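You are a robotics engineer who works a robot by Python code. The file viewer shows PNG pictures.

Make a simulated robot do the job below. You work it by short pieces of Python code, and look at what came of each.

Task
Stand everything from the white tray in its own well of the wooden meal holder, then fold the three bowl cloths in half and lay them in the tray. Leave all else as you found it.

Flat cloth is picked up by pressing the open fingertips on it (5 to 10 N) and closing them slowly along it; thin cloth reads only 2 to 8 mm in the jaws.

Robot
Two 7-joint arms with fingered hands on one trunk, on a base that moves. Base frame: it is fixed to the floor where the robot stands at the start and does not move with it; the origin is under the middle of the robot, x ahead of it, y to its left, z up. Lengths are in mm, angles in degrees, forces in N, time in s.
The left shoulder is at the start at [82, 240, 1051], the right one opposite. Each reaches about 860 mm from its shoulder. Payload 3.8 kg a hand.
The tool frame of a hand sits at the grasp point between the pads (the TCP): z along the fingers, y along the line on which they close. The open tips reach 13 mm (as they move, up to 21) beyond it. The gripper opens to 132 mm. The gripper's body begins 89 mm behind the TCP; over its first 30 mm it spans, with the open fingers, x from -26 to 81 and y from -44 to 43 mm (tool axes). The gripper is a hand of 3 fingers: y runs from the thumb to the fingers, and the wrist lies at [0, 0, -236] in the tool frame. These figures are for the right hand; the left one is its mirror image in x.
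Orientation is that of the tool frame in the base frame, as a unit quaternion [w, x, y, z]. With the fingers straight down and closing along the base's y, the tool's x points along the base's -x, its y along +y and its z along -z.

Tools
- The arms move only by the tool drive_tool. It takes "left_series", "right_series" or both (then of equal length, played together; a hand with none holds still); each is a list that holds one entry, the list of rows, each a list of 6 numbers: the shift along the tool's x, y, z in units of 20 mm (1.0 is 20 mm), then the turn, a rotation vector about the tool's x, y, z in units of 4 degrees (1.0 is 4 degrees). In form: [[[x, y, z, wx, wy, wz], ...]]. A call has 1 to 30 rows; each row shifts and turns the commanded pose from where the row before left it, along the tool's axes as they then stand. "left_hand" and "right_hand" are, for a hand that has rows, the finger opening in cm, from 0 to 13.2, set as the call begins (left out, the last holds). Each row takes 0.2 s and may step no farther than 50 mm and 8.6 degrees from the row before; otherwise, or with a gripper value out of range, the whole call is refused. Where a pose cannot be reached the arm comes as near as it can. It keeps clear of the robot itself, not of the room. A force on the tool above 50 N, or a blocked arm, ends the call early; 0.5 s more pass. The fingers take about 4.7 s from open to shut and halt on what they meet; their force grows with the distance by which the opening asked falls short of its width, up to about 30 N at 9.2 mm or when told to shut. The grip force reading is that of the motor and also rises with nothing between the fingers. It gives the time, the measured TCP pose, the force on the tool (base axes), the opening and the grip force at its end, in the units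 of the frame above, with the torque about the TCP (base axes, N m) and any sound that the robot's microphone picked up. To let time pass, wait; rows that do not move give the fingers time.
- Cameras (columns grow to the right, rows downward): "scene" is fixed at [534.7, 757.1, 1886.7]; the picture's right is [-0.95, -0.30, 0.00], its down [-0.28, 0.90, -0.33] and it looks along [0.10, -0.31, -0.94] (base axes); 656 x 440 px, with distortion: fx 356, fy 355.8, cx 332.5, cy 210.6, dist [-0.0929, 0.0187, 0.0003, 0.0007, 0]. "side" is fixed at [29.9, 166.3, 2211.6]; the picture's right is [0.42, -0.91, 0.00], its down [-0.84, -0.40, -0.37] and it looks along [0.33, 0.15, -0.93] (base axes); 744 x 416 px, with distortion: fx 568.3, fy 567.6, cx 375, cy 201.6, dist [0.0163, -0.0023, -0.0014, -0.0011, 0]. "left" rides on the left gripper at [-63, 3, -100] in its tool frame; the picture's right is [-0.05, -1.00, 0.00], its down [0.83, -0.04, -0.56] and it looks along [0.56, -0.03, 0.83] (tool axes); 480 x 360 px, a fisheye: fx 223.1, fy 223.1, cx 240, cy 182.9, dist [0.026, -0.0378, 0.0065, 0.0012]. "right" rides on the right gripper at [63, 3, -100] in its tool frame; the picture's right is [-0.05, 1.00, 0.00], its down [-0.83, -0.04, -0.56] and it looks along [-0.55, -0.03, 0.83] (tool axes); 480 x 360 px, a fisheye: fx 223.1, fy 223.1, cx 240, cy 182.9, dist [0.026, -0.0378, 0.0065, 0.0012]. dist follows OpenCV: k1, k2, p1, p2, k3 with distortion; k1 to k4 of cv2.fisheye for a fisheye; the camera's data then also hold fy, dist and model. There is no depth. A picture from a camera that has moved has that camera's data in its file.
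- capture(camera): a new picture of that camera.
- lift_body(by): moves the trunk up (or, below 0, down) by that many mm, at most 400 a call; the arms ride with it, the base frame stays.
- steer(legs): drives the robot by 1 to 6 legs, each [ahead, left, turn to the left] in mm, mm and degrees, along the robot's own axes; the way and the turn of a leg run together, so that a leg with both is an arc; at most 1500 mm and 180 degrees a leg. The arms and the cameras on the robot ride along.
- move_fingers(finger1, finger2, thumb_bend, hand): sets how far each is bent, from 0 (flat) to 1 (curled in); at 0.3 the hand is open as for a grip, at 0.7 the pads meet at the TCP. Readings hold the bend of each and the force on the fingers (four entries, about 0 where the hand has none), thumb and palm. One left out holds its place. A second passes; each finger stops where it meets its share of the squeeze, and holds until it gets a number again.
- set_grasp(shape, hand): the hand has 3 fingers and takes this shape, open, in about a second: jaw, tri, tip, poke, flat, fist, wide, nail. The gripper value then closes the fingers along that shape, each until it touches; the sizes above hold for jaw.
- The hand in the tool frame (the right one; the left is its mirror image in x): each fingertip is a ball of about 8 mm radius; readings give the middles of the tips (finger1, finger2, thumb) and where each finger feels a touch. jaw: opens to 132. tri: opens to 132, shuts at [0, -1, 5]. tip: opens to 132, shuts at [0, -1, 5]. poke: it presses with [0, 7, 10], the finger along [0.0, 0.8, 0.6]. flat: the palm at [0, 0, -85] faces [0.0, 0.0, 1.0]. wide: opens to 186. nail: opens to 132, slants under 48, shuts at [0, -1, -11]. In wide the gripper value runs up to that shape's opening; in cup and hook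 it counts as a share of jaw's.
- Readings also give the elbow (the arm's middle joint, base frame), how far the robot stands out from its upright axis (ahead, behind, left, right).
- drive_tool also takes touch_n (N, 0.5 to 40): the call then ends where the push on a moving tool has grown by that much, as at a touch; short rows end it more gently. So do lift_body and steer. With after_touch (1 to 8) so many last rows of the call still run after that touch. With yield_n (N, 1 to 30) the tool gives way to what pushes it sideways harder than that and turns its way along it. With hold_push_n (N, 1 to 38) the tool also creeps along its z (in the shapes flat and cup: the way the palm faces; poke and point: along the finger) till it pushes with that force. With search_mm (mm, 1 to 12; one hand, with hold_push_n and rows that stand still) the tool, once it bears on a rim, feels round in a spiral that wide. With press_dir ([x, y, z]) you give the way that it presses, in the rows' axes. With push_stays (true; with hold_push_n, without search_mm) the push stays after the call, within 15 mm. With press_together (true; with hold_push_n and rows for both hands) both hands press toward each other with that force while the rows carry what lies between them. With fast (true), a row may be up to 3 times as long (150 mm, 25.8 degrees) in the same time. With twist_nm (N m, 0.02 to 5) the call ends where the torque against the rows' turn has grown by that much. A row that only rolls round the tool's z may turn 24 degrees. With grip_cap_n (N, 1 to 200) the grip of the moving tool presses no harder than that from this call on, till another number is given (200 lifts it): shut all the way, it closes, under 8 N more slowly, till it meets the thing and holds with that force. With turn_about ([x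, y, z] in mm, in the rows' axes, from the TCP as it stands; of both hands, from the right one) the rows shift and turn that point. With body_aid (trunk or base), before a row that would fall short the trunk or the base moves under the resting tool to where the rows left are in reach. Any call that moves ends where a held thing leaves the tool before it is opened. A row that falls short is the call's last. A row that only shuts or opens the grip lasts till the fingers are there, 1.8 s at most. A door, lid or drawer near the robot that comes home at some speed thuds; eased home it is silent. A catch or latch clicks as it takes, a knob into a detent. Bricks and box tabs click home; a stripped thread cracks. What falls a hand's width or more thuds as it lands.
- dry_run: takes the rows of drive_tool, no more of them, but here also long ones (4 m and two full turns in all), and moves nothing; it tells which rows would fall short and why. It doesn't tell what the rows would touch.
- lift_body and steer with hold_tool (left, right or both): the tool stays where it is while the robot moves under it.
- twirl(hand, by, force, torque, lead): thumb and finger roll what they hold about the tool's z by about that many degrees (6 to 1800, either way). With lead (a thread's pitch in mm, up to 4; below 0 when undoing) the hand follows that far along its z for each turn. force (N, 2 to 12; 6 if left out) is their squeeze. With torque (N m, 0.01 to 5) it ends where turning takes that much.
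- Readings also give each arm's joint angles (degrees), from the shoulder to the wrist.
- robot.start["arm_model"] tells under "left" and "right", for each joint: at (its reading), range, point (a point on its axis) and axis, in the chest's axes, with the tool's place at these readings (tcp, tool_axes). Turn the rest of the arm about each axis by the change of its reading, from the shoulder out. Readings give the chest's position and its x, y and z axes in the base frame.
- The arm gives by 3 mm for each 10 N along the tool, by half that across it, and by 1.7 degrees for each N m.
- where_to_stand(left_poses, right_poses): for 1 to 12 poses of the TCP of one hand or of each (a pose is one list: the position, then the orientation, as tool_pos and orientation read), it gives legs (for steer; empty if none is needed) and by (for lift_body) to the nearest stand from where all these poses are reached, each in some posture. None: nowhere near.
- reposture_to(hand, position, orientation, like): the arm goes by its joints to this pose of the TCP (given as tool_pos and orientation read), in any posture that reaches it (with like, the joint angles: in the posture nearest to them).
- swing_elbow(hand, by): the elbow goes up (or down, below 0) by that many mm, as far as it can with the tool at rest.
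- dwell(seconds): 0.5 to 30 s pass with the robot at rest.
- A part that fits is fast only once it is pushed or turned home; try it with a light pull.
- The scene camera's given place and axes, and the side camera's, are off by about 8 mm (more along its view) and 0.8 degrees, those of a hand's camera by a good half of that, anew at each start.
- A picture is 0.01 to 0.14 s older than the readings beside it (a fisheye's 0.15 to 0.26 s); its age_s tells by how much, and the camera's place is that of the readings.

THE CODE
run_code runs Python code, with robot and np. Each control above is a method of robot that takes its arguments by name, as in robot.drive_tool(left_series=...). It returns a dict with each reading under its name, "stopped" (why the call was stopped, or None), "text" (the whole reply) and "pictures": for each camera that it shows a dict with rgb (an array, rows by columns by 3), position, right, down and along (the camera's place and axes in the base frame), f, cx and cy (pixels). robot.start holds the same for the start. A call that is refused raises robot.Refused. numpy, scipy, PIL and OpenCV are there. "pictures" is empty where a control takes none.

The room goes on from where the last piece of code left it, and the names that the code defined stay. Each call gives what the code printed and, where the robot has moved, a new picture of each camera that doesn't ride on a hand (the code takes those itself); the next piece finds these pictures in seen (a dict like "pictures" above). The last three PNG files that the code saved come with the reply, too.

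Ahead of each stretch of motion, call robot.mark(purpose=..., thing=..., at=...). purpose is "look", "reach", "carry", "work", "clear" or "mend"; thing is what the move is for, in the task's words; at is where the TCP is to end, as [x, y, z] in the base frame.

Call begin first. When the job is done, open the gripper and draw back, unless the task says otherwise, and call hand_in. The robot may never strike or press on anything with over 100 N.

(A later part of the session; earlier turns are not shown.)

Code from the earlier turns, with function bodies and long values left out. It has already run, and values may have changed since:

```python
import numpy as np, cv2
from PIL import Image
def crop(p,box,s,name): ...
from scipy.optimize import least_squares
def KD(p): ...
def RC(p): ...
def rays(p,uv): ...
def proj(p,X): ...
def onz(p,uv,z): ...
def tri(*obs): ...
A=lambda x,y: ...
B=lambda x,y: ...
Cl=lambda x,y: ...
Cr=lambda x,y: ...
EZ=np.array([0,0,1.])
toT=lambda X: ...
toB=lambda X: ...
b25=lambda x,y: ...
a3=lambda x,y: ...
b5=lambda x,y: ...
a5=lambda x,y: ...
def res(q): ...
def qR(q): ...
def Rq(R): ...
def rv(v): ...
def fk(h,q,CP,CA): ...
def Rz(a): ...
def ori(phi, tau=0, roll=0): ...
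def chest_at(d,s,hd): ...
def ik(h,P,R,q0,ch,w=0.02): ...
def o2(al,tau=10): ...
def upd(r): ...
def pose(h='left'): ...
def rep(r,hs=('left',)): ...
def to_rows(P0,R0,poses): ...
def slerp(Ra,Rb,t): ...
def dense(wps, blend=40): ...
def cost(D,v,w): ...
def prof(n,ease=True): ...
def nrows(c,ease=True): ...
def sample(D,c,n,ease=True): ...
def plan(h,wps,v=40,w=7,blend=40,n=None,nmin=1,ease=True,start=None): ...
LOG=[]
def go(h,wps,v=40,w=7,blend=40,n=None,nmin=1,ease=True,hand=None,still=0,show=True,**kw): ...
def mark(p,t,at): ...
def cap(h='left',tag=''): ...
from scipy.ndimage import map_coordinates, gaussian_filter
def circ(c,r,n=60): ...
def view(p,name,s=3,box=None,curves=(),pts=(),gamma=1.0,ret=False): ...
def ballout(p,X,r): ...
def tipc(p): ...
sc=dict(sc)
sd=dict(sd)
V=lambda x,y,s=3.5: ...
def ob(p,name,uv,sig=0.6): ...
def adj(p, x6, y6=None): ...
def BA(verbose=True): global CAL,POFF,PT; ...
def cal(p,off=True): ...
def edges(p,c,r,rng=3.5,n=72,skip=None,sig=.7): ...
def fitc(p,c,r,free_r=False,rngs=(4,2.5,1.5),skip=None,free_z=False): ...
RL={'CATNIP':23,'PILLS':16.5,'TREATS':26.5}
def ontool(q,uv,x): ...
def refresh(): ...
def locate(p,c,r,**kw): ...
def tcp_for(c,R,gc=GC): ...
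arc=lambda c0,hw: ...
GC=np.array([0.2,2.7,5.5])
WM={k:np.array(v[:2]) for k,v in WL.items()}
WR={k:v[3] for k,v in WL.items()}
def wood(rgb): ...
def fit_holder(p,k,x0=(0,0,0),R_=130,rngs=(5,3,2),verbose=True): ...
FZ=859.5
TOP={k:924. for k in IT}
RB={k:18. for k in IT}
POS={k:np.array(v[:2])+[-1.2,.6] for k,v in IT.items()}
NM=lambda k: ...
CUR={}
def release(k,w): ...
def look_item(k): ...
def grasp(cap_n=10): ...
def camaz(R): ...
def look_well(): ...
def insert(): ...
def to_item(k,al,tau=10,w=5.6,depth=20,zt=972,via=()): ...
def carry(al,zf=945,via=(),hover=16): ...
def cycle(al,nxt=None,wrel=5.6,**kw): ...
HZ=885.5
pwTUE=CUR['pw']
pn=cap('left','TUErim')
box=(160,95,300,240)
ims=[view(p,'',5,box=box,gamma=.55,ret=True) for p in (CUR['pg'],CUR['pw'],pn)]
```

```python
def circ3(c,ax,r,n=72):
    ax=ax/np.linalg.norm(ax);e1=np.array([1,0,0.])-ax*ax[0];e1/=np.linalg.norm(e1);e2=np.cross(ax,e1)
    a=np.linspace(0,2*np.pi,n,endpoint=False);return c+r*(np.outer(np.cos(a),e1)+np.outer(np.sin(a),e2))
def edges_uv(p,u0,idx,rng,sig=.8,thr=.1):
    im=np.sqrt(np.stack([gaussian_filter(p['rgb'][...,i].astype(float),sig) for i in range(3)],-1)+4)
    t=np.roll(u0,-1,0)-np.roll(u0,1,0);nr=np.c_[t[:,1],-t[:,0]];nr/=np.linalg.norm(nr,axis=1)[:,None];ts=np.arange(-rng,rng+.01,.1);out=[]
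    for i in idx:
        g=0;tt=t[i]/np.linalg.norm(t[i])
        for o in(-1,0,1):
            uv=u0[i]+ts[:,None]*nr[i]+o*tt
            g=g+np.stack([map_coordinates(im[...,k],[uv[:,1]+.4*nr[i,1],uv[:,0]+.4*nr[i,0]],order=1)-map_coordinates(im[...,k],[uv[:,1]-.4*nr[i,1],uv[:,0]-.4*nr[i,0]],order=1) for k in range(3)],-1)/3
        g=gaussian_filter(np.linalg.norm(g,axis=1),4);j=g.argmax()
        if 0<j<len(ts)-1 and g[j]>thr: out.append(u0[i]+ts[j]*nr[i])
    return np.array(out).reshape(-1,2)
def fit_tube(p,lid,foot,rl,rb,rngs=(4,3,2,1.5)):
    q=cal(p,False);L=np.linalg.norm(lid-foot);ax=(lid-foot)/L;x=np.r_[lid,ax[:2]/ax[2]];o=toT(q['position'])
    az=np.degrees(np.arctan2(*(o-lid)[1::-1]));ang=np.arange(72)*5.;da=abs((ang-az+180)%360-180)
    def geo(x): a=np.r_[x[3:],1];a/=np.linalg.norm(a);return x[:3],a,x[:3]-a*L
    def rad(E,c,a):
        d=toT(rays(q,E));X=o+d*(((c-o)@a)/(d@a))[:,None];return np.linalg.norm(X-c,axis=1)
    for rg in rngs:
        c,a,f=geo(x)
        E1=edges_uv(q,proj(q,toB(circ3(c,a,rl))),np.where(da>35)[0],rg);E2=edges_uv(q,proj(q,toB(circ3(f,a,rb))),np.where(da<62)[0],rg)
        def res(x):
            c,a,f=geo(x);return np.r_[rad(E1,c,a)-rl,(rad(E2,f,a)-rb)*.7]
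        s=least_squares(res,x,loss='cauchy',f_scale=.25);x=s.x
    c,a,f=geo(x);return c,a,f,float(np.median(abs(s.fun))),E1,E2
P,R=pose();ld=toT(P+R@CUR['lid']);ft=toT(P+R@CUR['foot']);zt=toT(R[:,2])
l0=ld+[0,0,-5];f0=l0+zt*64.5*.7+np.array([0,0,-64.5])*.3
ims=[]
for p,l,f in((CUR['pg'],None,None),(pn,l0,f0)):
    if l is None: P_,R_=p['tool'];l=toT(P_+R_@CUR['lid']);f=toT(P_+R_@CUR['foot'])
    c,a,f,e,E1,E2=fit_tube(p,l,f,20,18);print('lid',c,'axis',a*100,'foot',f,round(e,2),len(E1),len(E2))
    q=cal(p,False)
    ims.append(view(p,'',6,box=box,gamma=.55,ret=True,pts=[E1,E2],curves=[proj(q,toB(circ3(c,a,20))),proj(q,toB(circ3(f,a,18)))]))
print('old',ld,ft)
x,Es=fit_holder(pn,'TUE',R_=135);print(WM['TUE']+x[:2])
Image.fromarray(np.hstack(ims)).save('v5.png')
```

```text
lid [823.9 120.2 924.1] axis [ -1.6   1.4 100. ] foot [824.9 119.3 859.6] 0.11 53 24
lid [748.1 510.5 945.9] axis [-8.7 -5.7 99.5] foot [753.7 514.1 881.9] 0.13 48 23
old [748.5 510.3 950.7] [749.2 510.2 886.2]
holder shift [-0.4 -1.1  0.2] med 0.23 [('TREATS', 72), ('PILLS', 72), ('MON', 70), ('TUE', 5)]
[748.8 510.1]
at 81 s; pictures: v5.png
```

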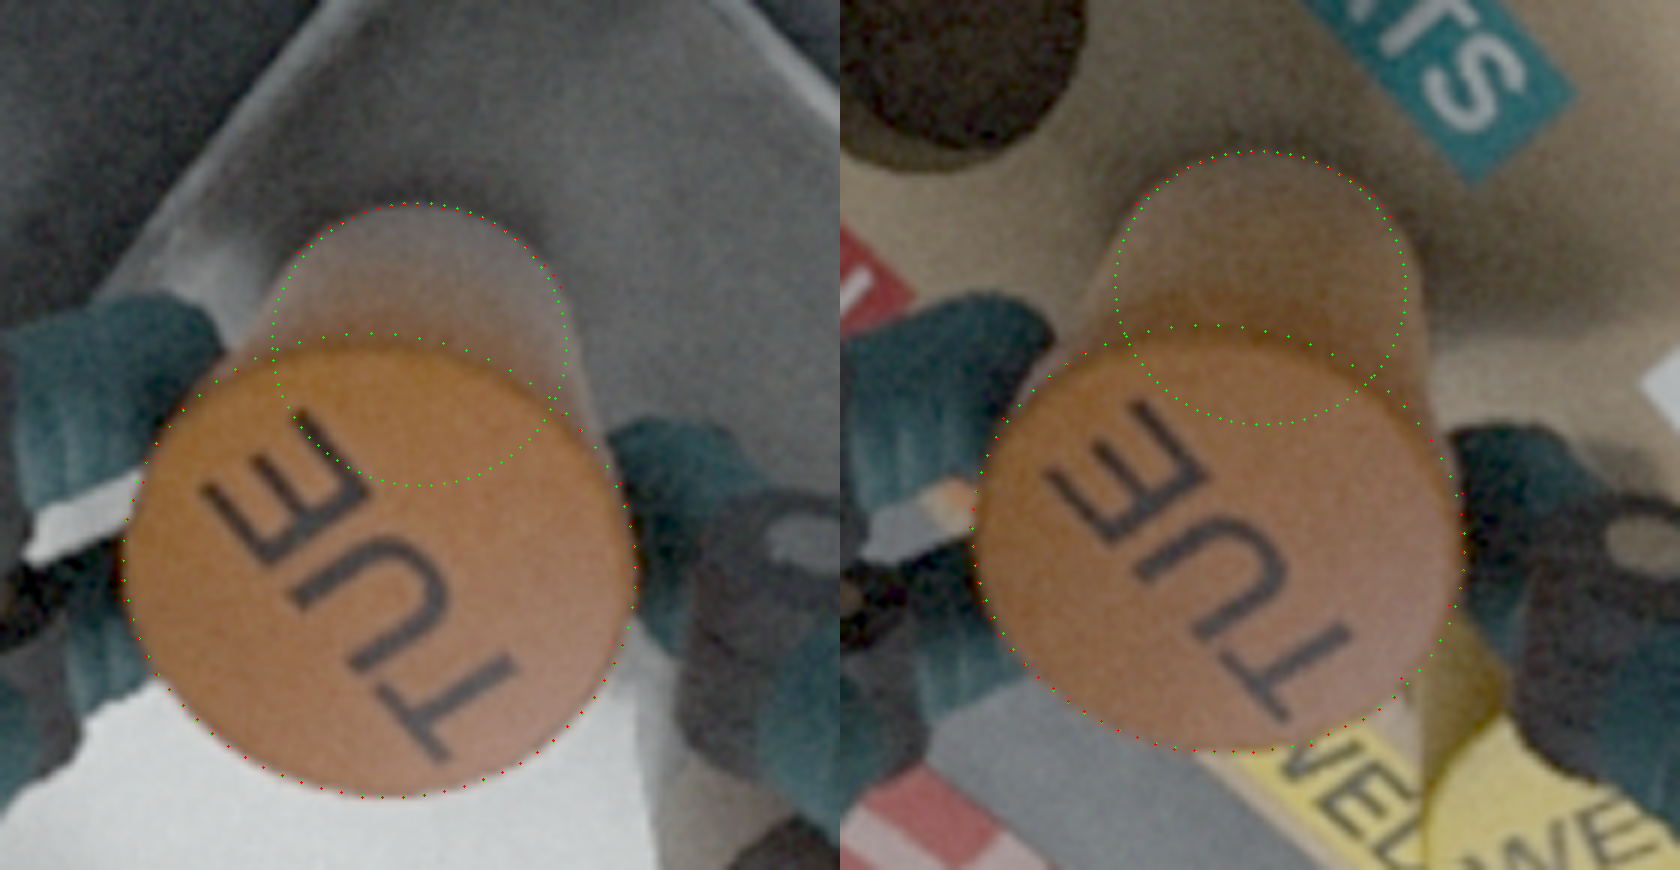

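```python
def set_held(c,a,f):
    P,R=pose();CUR.update(lid=R.T@(toB(c)-P),foot=R.T@(toB(f)-P))
def upright(R):
    a=R@(CUR['lid']-CUR['foot']);a/=np.linalg.norm(a);w=np.cross(a,EZ);return rv(w/max(np.linalg.norm(w),1e-9)*np.arcsin(np.linalg.norm(w)))@R
set_held(c,a,f)
P,R=pose();Pt=toT(P);R2=upright(R)
for k in WM: WM[k]=WM[k]+[-.3,-1.0]
H=tcp_for(np.r_[WM['TUE'],HZ+6],R2,CUR['foot'])
mark('mend','TUE tube',H-[0,0,30])
r=go('left',[(Pt+[0,0,8],R),(H,R2)],v=6,w=2.5,blend=3,still=2)
def look_well(show=True):
    k=CUR['k'];p=cap('left','w'+k);q=cal(p,False);P,R=pose()
    x,Es=fit_holder(p,k,R_=150,rngs=(6,4,2.5,2))
    ft=toT(P+R@CUR['foot']);ld=toT(P+R@CUR['lid'])
    c,a,f,e,E1,E2=fit_tube(p,ld,ft,RL.get(k,20),RB[k],rngs=(3,2,1.5))
    print('lid moved',c-ld,'foot moved',f-ft,'axis',a*100,round(e,2),len(E1),len(E2))
    same=np.linalg.norm(c-ld)<2.2 and np.linalg.norm((f-ft)[:2])<2 and e<.25 and len(E1)>40
    if same and len(E2)>=12: ft=np.r_[(ft[:2]+f[:2])/2,ft[2]]
    dl=np.r_[WM[k]+x[:2]-ft[:2],0];print('correction',dl)
    CUR.update(dl=dl,hz=HZ+x[2],pw=p,fit=(c,a,f))
    view(p,'v3.png',4,box=(80,40,400,270),pts=[E for j,E in Es]+[E1,E2],curves=[proj(q,toB(circ(np.r_[WM[k]+x[:2],HZ+x[2]],WR[k]))),proj(q,toB(circ(ft,RB[k])))],gamma=.6)
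    return np.linalg.norm(dl)<7 and same and sum(len(E) for j,E in Es)>50
ok=look_well();print(ok)
```

```text
t 82.6 stopped: None chest [173.6, 78.4, 1060.9] {}
  left T [751.6 505.9 945.6] z-axis [  3.6   6.6 -99.7] camaz 44.5 F [-0.1  0.1 -0.6] w 28.8 gf 9.5 [6.5, 3.4, 0.0, 0.1, 8.9, 0.1] 
    elbow [ 447.1  476.9 1142.8] q [119.8, 136.7, -93.7, 80.8, -81.8, 94.3, -42.9]
holder shift [-0.5 -0.1  0.7] med 0.27 [('TREATS', 57), ('PILLS', 72), ('MON', 68), ('TUE', 14)]
lid moved [ 0.8 -0.3 -0.1] foot moved [-0.1  0.2 -0.1] axis [  1.2  -0.6 100. ] 0.09 50 22
correction [-0.9  0.5  0. ]
True
at 83 s; pictures: scene, side, v3.png
```

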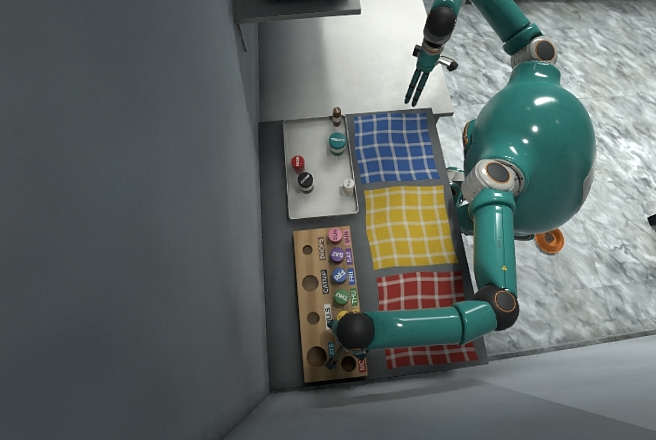

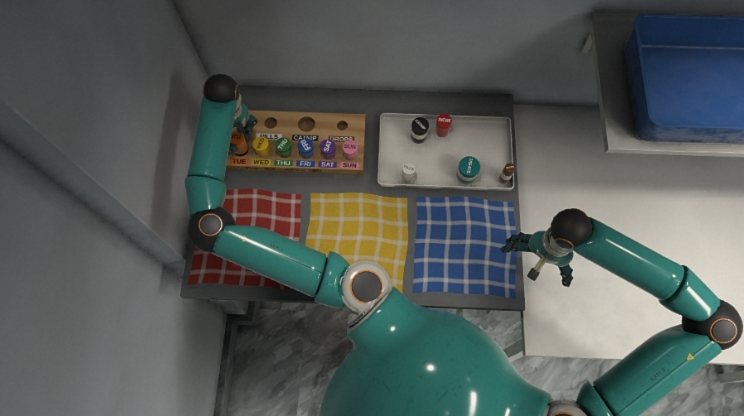

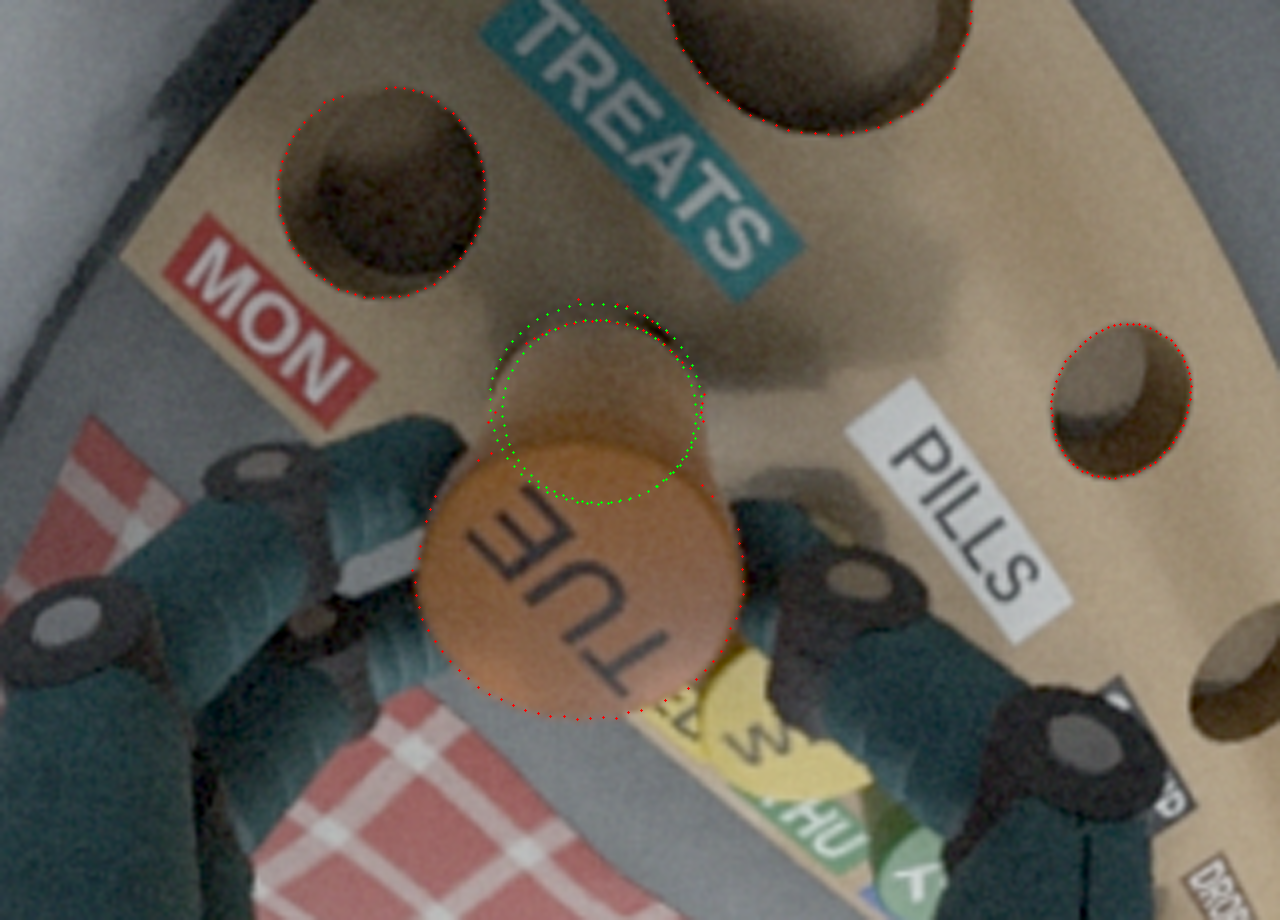

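```python
pwT2=CUR['pw']
ok=insert()
if ok:
    release('TUE',5.6);print(to_item('CATNIP',-22,tau=6,w=6.2,depth=20))
q=cal(pwTUE,False)
cv=[]
for s_ in (600,610,620,630):
    cv.append(proj(q,toB([[d_,s_,857] for d_ in range(380,960,10)])))
view(pwTUE,'v4.png',4,box=(0,0,260,290),curves=cv,gamma=.55)
```

```text
t 84.7 stopped: stopped in row 7 (left hand): the force on the tool changed by as much as was asked; the commanded pose now lies on the row's line, as far along as the tool got chest [173.6, 78.3, 1060.9] {}
  left T [750.5 506.8 917.3] z-axis [  3.8   6.6 -99.7] camaz 44.5 F [ 0.5 -0.2 -0.5] w 28.8 gf 10.1 [6.5, 3.6, 0.0, 0.1, 9.1, 0.0] 
    elbow [ 443.3  478.5 1141. ] q [119.1, 137.3, -98.4, 82.6, -80.8, 89.0, -42.5]
depth in well 23.7
released 55.7 [0.0, 0.0, 0.0, 0.1, 0.0, 0.0] [ 0.4 -0.2 -0.1]
t 89.8 stopped: None chest [173.9, 78.5, 1060.1] {}
  left T [822.6  50.4 966.7] z-axis [  9.3  -4.3 -99.5] camaz -21.8 F [ 0.3 -0.  -0.5] w 61.4 gf 0.0 [0.0, 0.1, 0.0, 0.0, 0.1, 0.1] 
    elbow [ 637.8  307.4 1161.1] q [123.8, 90.2, -82.9, 91.3, -77.6, 91.7, -49.9]
CATNIP lid [819.4  52.3 926. ] r 22.55 e 0.08 68 vs [821.   50.5]
True
at 90 s; pictures: scene, side, v1.png, v4.png
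```

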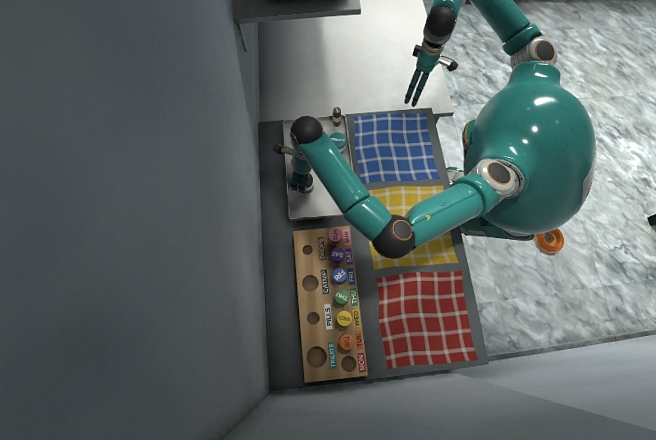

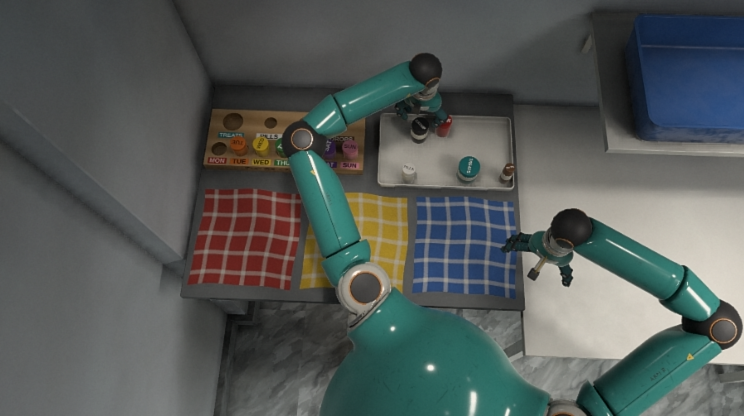

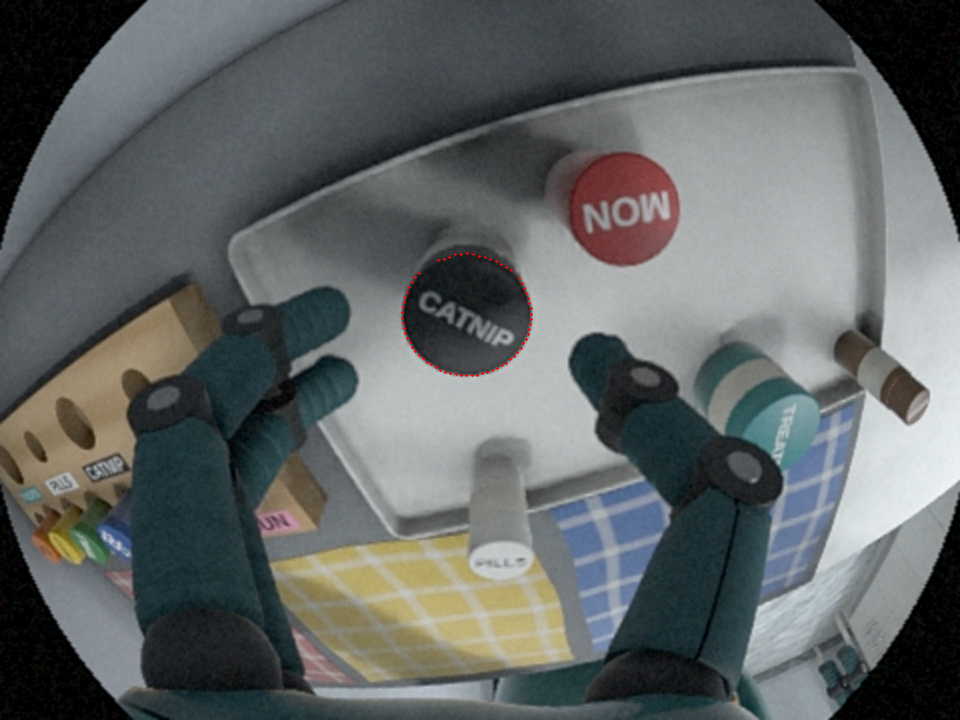

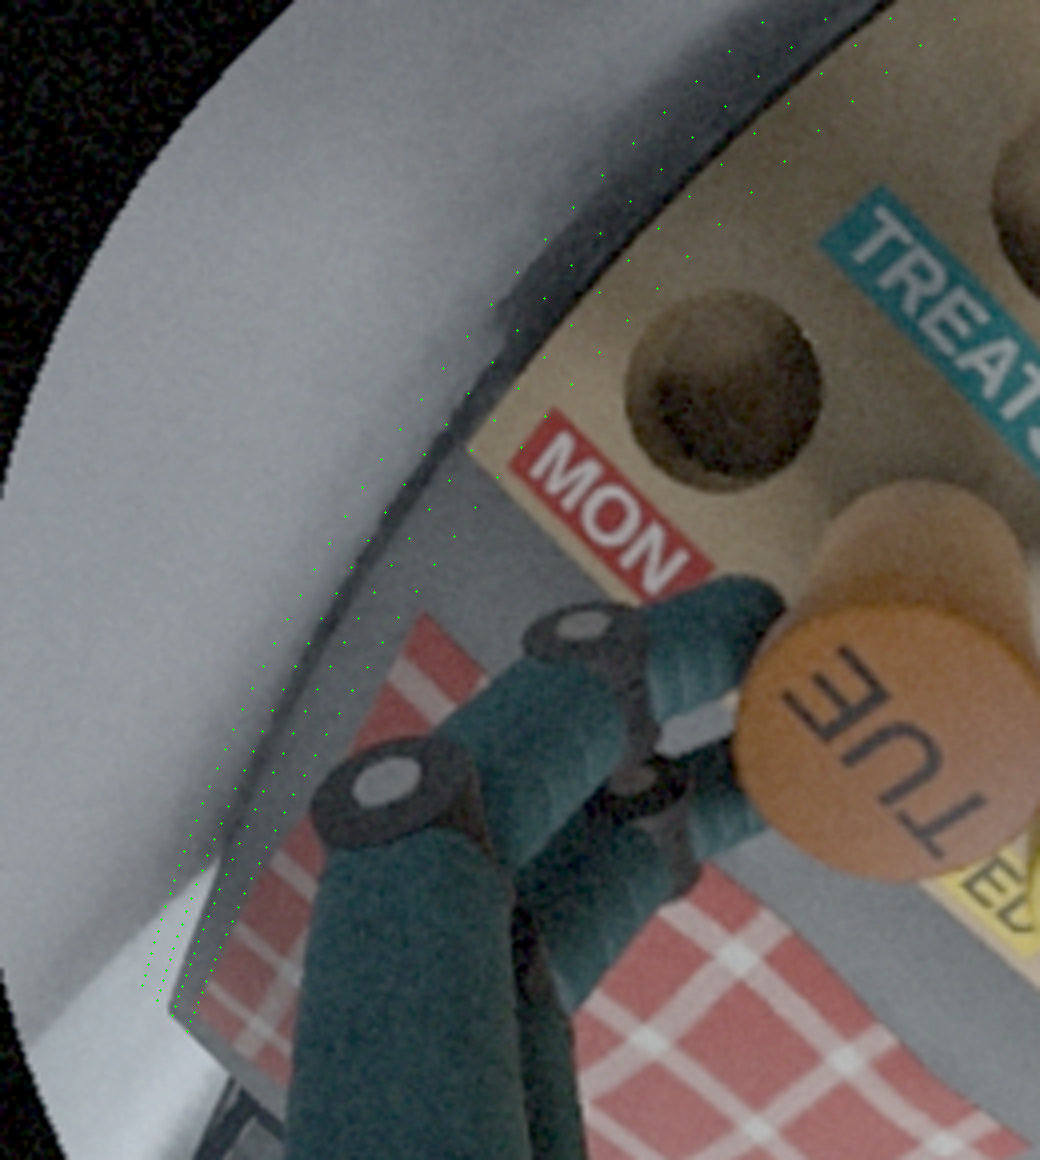

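```python
def vline(p,uvs):
    d=toT(rays(p,uvs));o=toT(p['position']);u=(d[:,:2]/np.linalg.norm(d[:,:2],axis=1)[:,None]).mean(0);return o[:2],u/np.linalg.norm(u)
def inter(a,b):
    t=np.linalg.solve(np.c_[a[1],-b[1]],b[0]-a[0]);return a[0]+a[1]*t[0]
l1=vline(cal(pwTUE,False),[V(218,860,4),V(120,955,4),V(30,1040,4)]);l2=vline(cal(sd),[b25(459,650),b25(230,445),b25(0,243)]);l3=vline(cal(sc),[a3(900,1152),a3(1366,1290)])
print('corner',inter(l1,l2),inter(l2,l3),inter(l1,l3))
CUR['depth']=23
def cycle(al,nxt=None,wrel=5.6,cap_n=14,**kw):
    if not grasp(cap_n): print('CHECK grasp');return False
    if not carry(al,**kw): print('CHECK well');return False
    if not insert(): print('CHECK insert');return False
    release(CUR['k'],wrel)
    return to_item(*nxt[0],**nxt[1]) if nxt else True
RL['CATNIP']=22.8
for k in('CATNIP','DROPS'):WM[k]=WM[k]+[1.5,4.5]
print(cycle(5,(('PILLS',10),dict(w=5.0,tau=8,depth=23)),wrel=6.0))
```

```text
corner [456.8 628.1] [461.2 633.9] [503.4 615.7]
t 92.9 stopped: None chest [173.9, 78.5, 1060.1] {}
  left T [817.6  49.8 908.4] z-axis [  9.3  -4.1 -99.5] camaz -21.8 F [-0.   0.2 -0.1] w 36.5 gf 9.7 [5.6, 3.6, 0.1, 0.1, 9.3, 0.1] 
    elbow [ 639.7  314.3 1145. ] q [117.4, 91.0, -84.1, 96.2, -80.0, 83.9, -47.4]
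lid [819.1  52.8 926. ] 23.17 0.09 67 foot [820.4  52.9 859.5] 0.05 14 lid in tool [ -2.    3.3 -17.5]
t 96.2 stopped: None chest [173.8, 78.6, 1060.4] {}
  left T [832.5 345.  951.4] z-axis [ 10.4   0.6 -99.5] camaz 5.0 F [-0.1  0.1 -0.6] w 36.2 gf 9.4 [5.4, 3.8, 0.0, 0.1, 9.3, 0.1] 
    elbow [ 526.   437.6 1153. ] q [117.9, 120.9, -88.4, 85.6, -78.1, 89.7, -61.3]
holder shift [0.4 1.7 3.7] med 0.48 [('PILLS', 72), ('CATNIP', 14), ('DROPS', 71)]
lid moved [ 1.1 -0.6  1.8] foot moved [ 1.6 -1.6  1.8] axis [ -1.9   0.9 100. ] 0.13 49 20
correction [-0.   1.8  0. ]
CHECK well
False
at 96 s; pictures: scene, side, v2.png, v3.png
```

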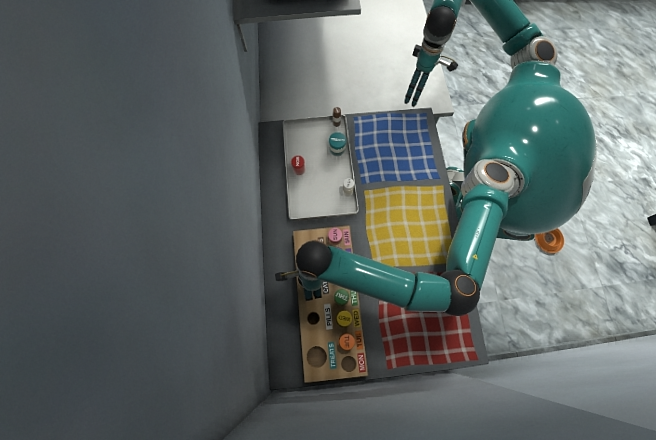

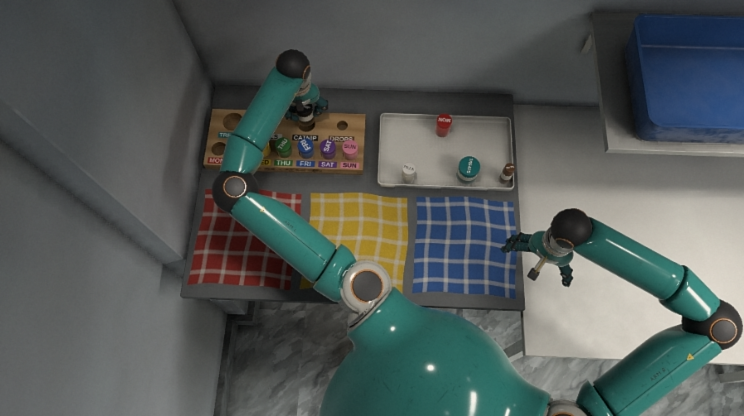

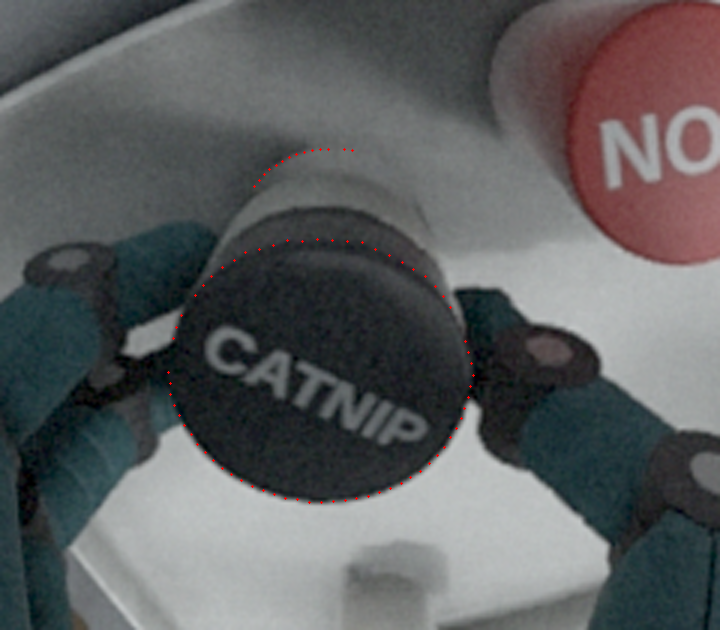

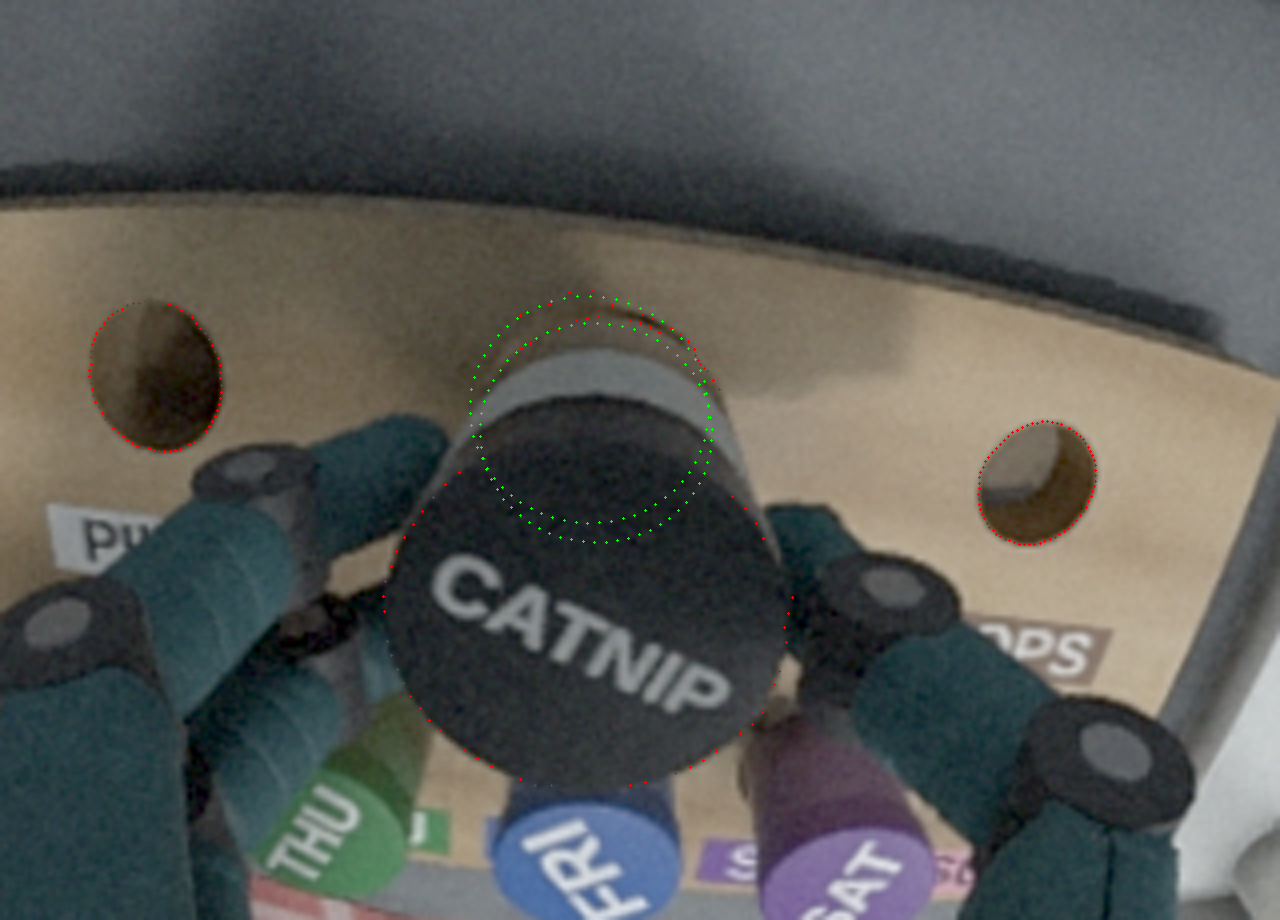

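```python
for k in('CATNIP','DROPS'):WM[k]=WM[k]-[1.5,4.5]
p=CUR['pw'];q=cal(p,False);P,R=pose()
x,Es=fit_holder(p,'CATNIP',x0=(1.5,6,0),R_=150,rngs=(4,2.5,2));print(WM['CATNIP']+x[:2])
ft=toT(P+R@CUR['foot']);ld=toT(P+R@CUR['lid']);print(ld,ft,CUR['fit'])
cv=[proj(q,toB(circ(np.r_[WM['CATNIP']+x[:2],HZ+x[2]],WR['CATNIP']))),proj(q,toB(circ(ft,21)))]
box=(170,90,290,250)
Image.fromarray(np.hstack([view(CUR['pg'],'',7,box=box,gamma=.55,ret=True),view(p,'',7,box=box,gamma=.55,ret=True,curves=cv)])).save('v6.png')
```

```text
holder shift [-0.1  3.9 -0. ] med 0.12 [('PILLS', 72), ('CATNIP', 16), ('DROPS', 72)]
[831.1 348.3]
[832.4 348.4 969. ] [833.2 348.7 902.5] (array([833.6, 347.8, 970.8]), array([-0.,  0.,  1.]), array([834.8, 347.2, 904.3]))
at 96 s; pictures: v6.png
```

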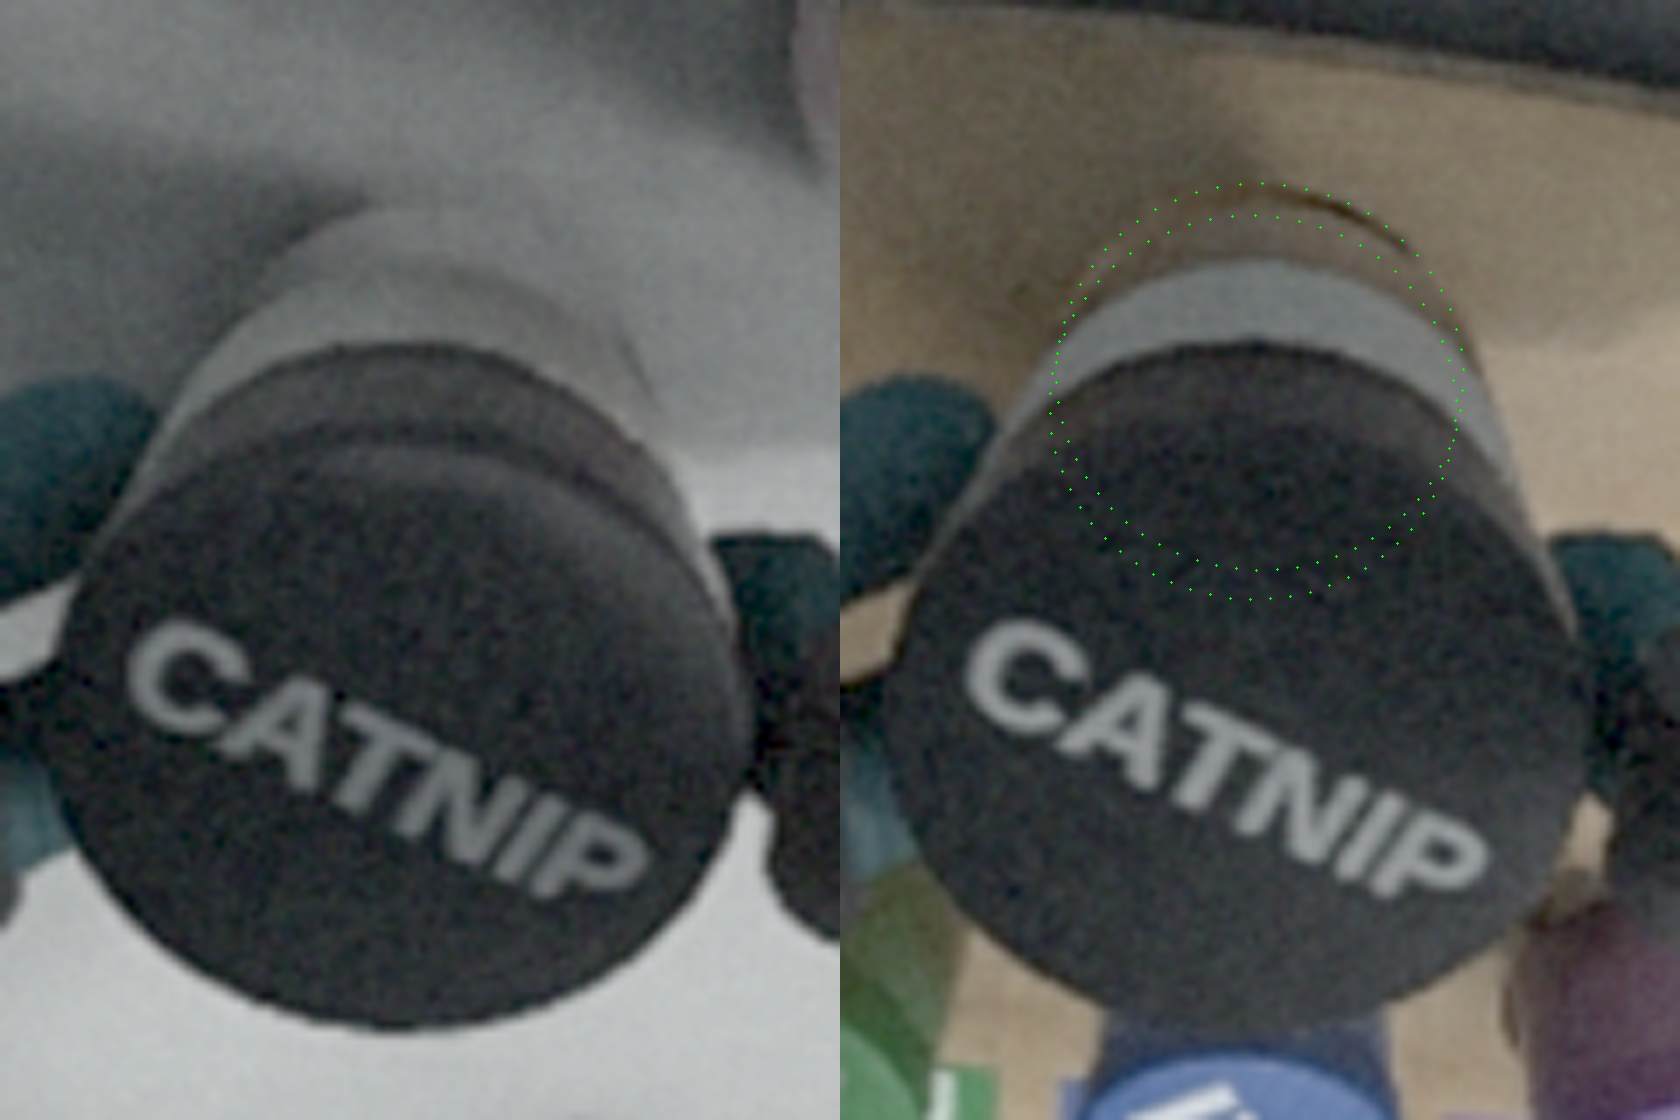

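```python
CUR.update(dl=np.array([-2.5,-0.2,0]),hz=HZ)
OFF=np.zeros(2)
def carry(al,zf=945,via=(),hover=16,off=(0,0)):
    k=CUR['k'];P0,R0=pose();R=Rz(al-camaz(R0))@R0;foot=CUR['foot']
    H=tcp_for(np.r_[WM[k]+off,HZ+hover],R,foot);P0=toT(P0);zt=P0[2]+zf-FZ
    mark('carry',NM(k),H-[0,0,hover+23]);CUR['off']=off
    r=go('left',[(np.r_[P0[:2],zt],R0)]+list(via)+[(np.r_[H[:2],zt],R),(H,R)],v=38,blend=[0,22]+[40]*len(via)+[22,0],still=2)
    return look_well()
def look_well(show=True):
    k=CUR['k'];p=cap('left','w'+k);q=cal(p,False);P,R=pose()
    x,Es=fit_holder(p,k,x0=tuple(CUR.get('off',(0,0)))+(0,),R_=200,rngs=(6,4,2.5,2))
    ft=toT(P+R@CUR['foot']);ld=toT(P+R@CUR['lid'])
    c,a,f,e,E1,E2=fit_tube(p,ld,ft,CUR.get('rl',20),RB[k],rngs=(3,2,1.5))
    print('lid moved',c-ld,'foot moved',f-ft,'axis',a*100,round(e,2),len(E1),len(E2))
    same=np.linalg.norm(c-ld)<2.2 and np.linalg.norm((f-ft)[:2])<2 and e<.25 and len(E1)>40
    if same and len(E2)>=12: ft=np.r_[(ft[:2]+f[:2])/2,ft[2]]
    dl=np.r_[WM[k]+x[:2]-ft[:2],0];print('correction',dl)
    CUR.update(dl=dl,hz=HZ+x[2],pw=p,fit=(c,a,f))
    view(p,'v3.png',4,box=(80,40,400,270),pts=[E for j,E in Es]+[E1,E2],curves=[proj(q,toB(circ(np.r_[WM[k]+x[:2],HZ+x[2]],WR[k]))),proj(q,toB(circ(ft,RB[k])))],gamma=.6)
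    return np.linalg.norm(dl)<7 and same and sum(len(E) for j,E in Es)>50
def grasp(cap_n=10):
    k=CUR['k'];R=CUR['R'];c=CUR['c'];G=tcp_for([c[0],c[1],TOP[k]-CUR['depth']],R,CUR.get('gc',GC))
    P0=toT(pose()[0])
    mark('reach',NM(k),G)
    go('left',[(np.r_[G[:2],TOP[k]+22],R),(G,R)],v=22,blend=8,show=False)
    r=upd(robot.drive_tool(left_series=[[[0]*6]],left_hand=0,grip_cap_n=cap_n));rep(r)
    p=cap('left','g'+k);q=cal(p,False);P,R=pose()
    cl,rl,e,E1=fitc(q,c,RL.get(k,20),free_r=True,rngs=(6,3,1.5))
    az=np.degrees(np.arctan2(*(toT(q['position'])-c)[1::-1]))
    cb,rb,e2,E2=fitc(q,[cl[0],cl[1],FZ],RB[k],skip=arc(az,62),rngs=(3,2,1.5))
    print('lid',cl,round(rl,2),round(e,2),len(E1),'foot',cb,round(e2,2),len(E2),'lid in tool',R.T@(toB(cl)-P))
    good=e2<.4 and len(E2)>12 and np.linalg.norm(cb[:2]-cl[:2])<2.5
    ft=np.r_[(cb[:2]+cl[:2])/2 if good else cl[:2],FZ]
    CUR.update(foot=R.T@(toB(ft)-P),lid=R.T@(toB(cl)-P),Rg=R,pg=p,rl=rl)
    view(p,'v2.png',3,box=(120,70,360,280),pts=[E1,E2] if len(E2) else [E1],gamma=.6)
    f=r['left_finger forces'];return r['left_grip_width']>8 and min(f[0],f[1])>1.5 and e<.5 and np.linalg.norm(cl[:2]-c[:2])<3
ok=insert()
if ok:
    release('CATNIP',6.0);print(to_item('PILLS',10,w=5.0,tau=6,depth=23,zt=975))
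```

```text
t 98.8 stopped: stopped in row 10 (left hand): the force on the tool changed by as much as was asked; the commanded pose now lies on the row's line, as far along as the tool got chest [173.7, 78.5, 1060.3] {}
  left T [830.3 344.8 911. ] z-axis [ 10.4   0.8 -99.5] camaz 4.9 F [ 0.   0.5 -0.5] w 36.2 gf 12.1 [7.1, 4.4, 0.0, 0.0, 10.5, 0.1] 
    elbow [ 522.2  439.5 1153. ] q [114.1, 121.6, -92.3, 88.8, -76.9, 81.8, -60.5]
depth in well 23.4
released 59.5 [0.1, 0.0, 0.0, 0.1, 0.0, 0.0] [-0.2 -0.2 -0.3]
t 102.7 stopped: None chest [173.8, 78.5, 1059.7] {}
  left T [691.8  76.6 969.5] z-axis [ 10.9   1.8 -99.4] camaz 10.2 F [0.1 0.2 0. ] w 49.3 gf 0.0 [0.1, 0.1, 0.0, 0.0, 0.1, 0.1] 
    elbow [ 603.6  362.2 1163.9] q [123.8, 101.5, -75.7, 122.2, -74.0, 95.9, 2.6]
PILLS lid [693.2  77.4 930. ] r 16.42 e 0.1 56 vs [693.5  77.7]
True
at 103 s; pictures: scene, side, v1.png
```

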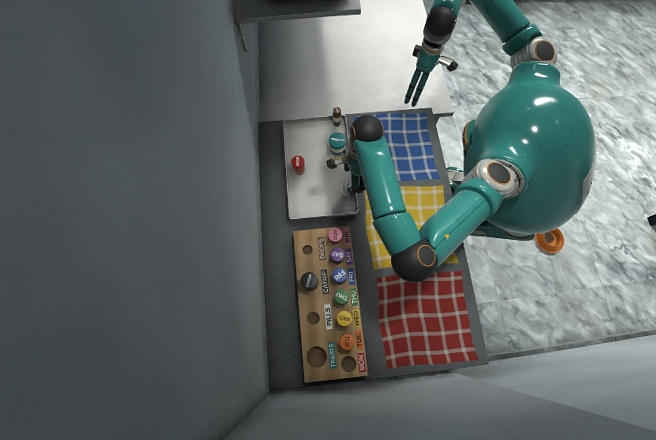

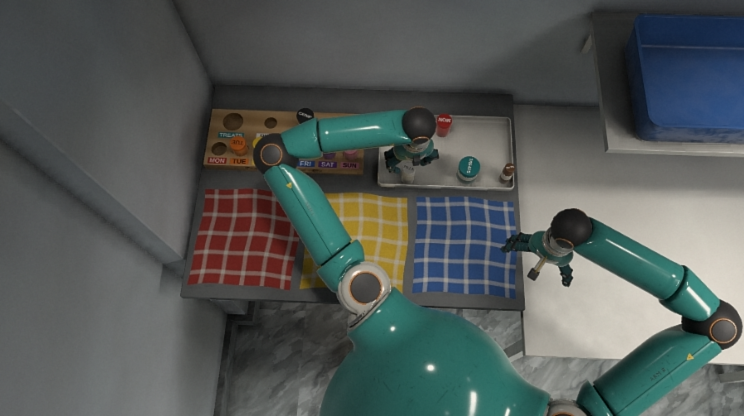

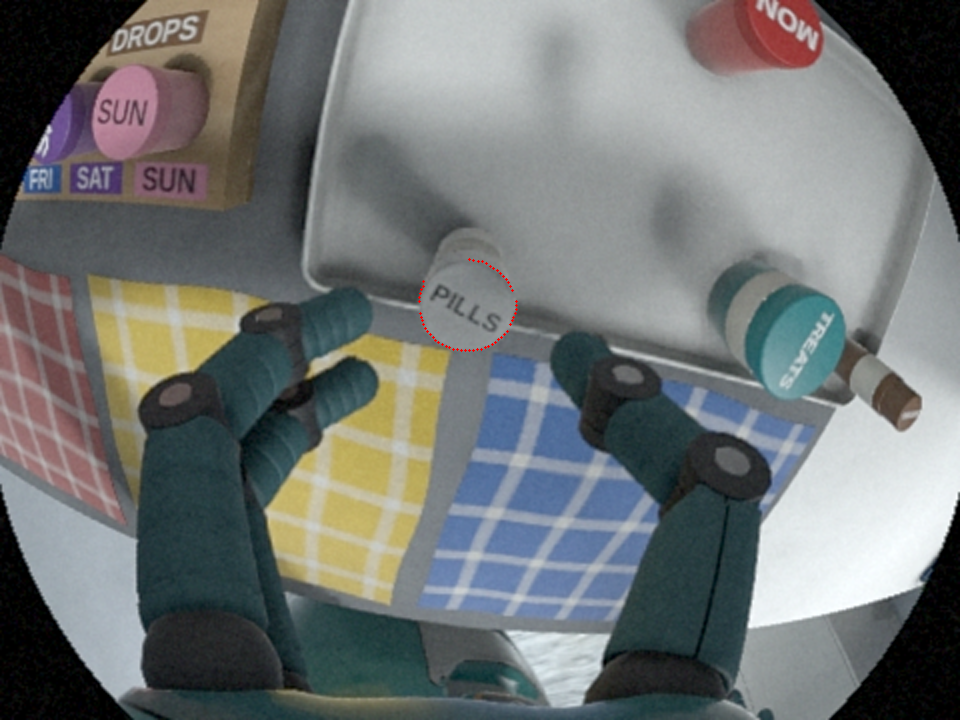

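```python
GC=np.array([0.2,3.3,5.5]);POS['TREATS']=np.array([710.,-76.]);RL['TREATS']=26.4
print(cycle(15,(('TREATS',20),dict(w=6.9,tau=10,depth=22,zt=975)),wrel=5.0,off=(0,2.5),zf=947))
```

```text
t 106.0 stopped: None chest [173.9, 78.5, 1059.7] {}
  left T [693.5  74.4 912.1] z-axis [  9.9   1.7 -99.5] camaz 9.6 F [-0.1  0.  -0.4] w 26.9 gf 9.8 [3.4, 2.3, 0.0, 0.0, 5.8, 0.0] 
    elbow [ 607.1  362.9 1152.1] q [116.7, 101.3, -78.4, 125.2, -79.6, 87.7, 3.2]
lid [693.4  76.5 930. ] 16.56 0.1 61 foot [694.   78.3 859.5] 0.13 19 lid in tool [ -2.    2.1 -17.8]
t 109.7 stopped: None chest [173.9, 78.2, 1061.0] {}
  left T [830.9 439.8 955.5] z-axis [ 10.2   2.5 -99.4] camaz 15.3 F [-0.1  0.1 -0.8] w 25.3 gf 13.8 [7.1, 4.7, 0.0, 0.0, 12.0, 0.0] 
    elbow [ 510.   446.6 1153.8] q [116.2, 124.1, -90.2, 73.3, -77.9, 90.2, -66.9]
holder shift [-0.3  2.1  0.4] med 0.46 [('TREATS', 72), ('PILLS', 30), ('DROPS', 72), ('MON', 46)]
lid moved [-0.8  0.4 -0.2] foot moved [ 1.2 -0.2 -0.2] axis [-3.8 -0.4 99.9] 0.1 53 25
correction [-0.3  0.   0. ]
t 112.3 stopped: stopped in row 10 (left hand): the force on the tool changed by as much as was asked; the commanded pose now lies on the row's line, as far along as the tool got chest [173.8, 78.0, 1060.8] {}
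  left T [830.3 440.3 914.7] z-axis [ 10.2   2.5 -99.4] camaz 15.3 F [0.5 0.1 1.4] w 25.9 gf 13.5 [7.8, 5.1, 0.1, 0.0, 12.5, 0.0] 
    elbow [ 508.3  449.7 1149.1] q [116.7, 124.7, -97.8, 76.1, -76.3, 83.0, -66.2]
depth in well 23.8
released 50.6 [0.0, 0.0, 0.0, 0.0, 0.0, 0.0] [ 0.1 -0.   0. ]
t 117.4 stopped: None chest [173.8, 78.2, 1060.9] {}
  left T [708.7 -77.7 962.5] z-axis [ 15.9   6.5 -98.5] camaz 19.7 F [-0.3  0.3 -0.2] w 67.8 gf 0.0 [0.1, 0.1, 0.0, 0.1, 0.1, 0.1] 
    elbow [ 666.7  204.8 1161. ] q [124.7, 71.0, -76.2, 103.7, -81.7, 99.2, 23.3]
TREATS lid [709.8 -75.9 923. ] r 26.69 e 0.15 68 vs [710. -76.]
True
at 117 s; pictures: scene, side, v2.png, v3.png, v1.png
```

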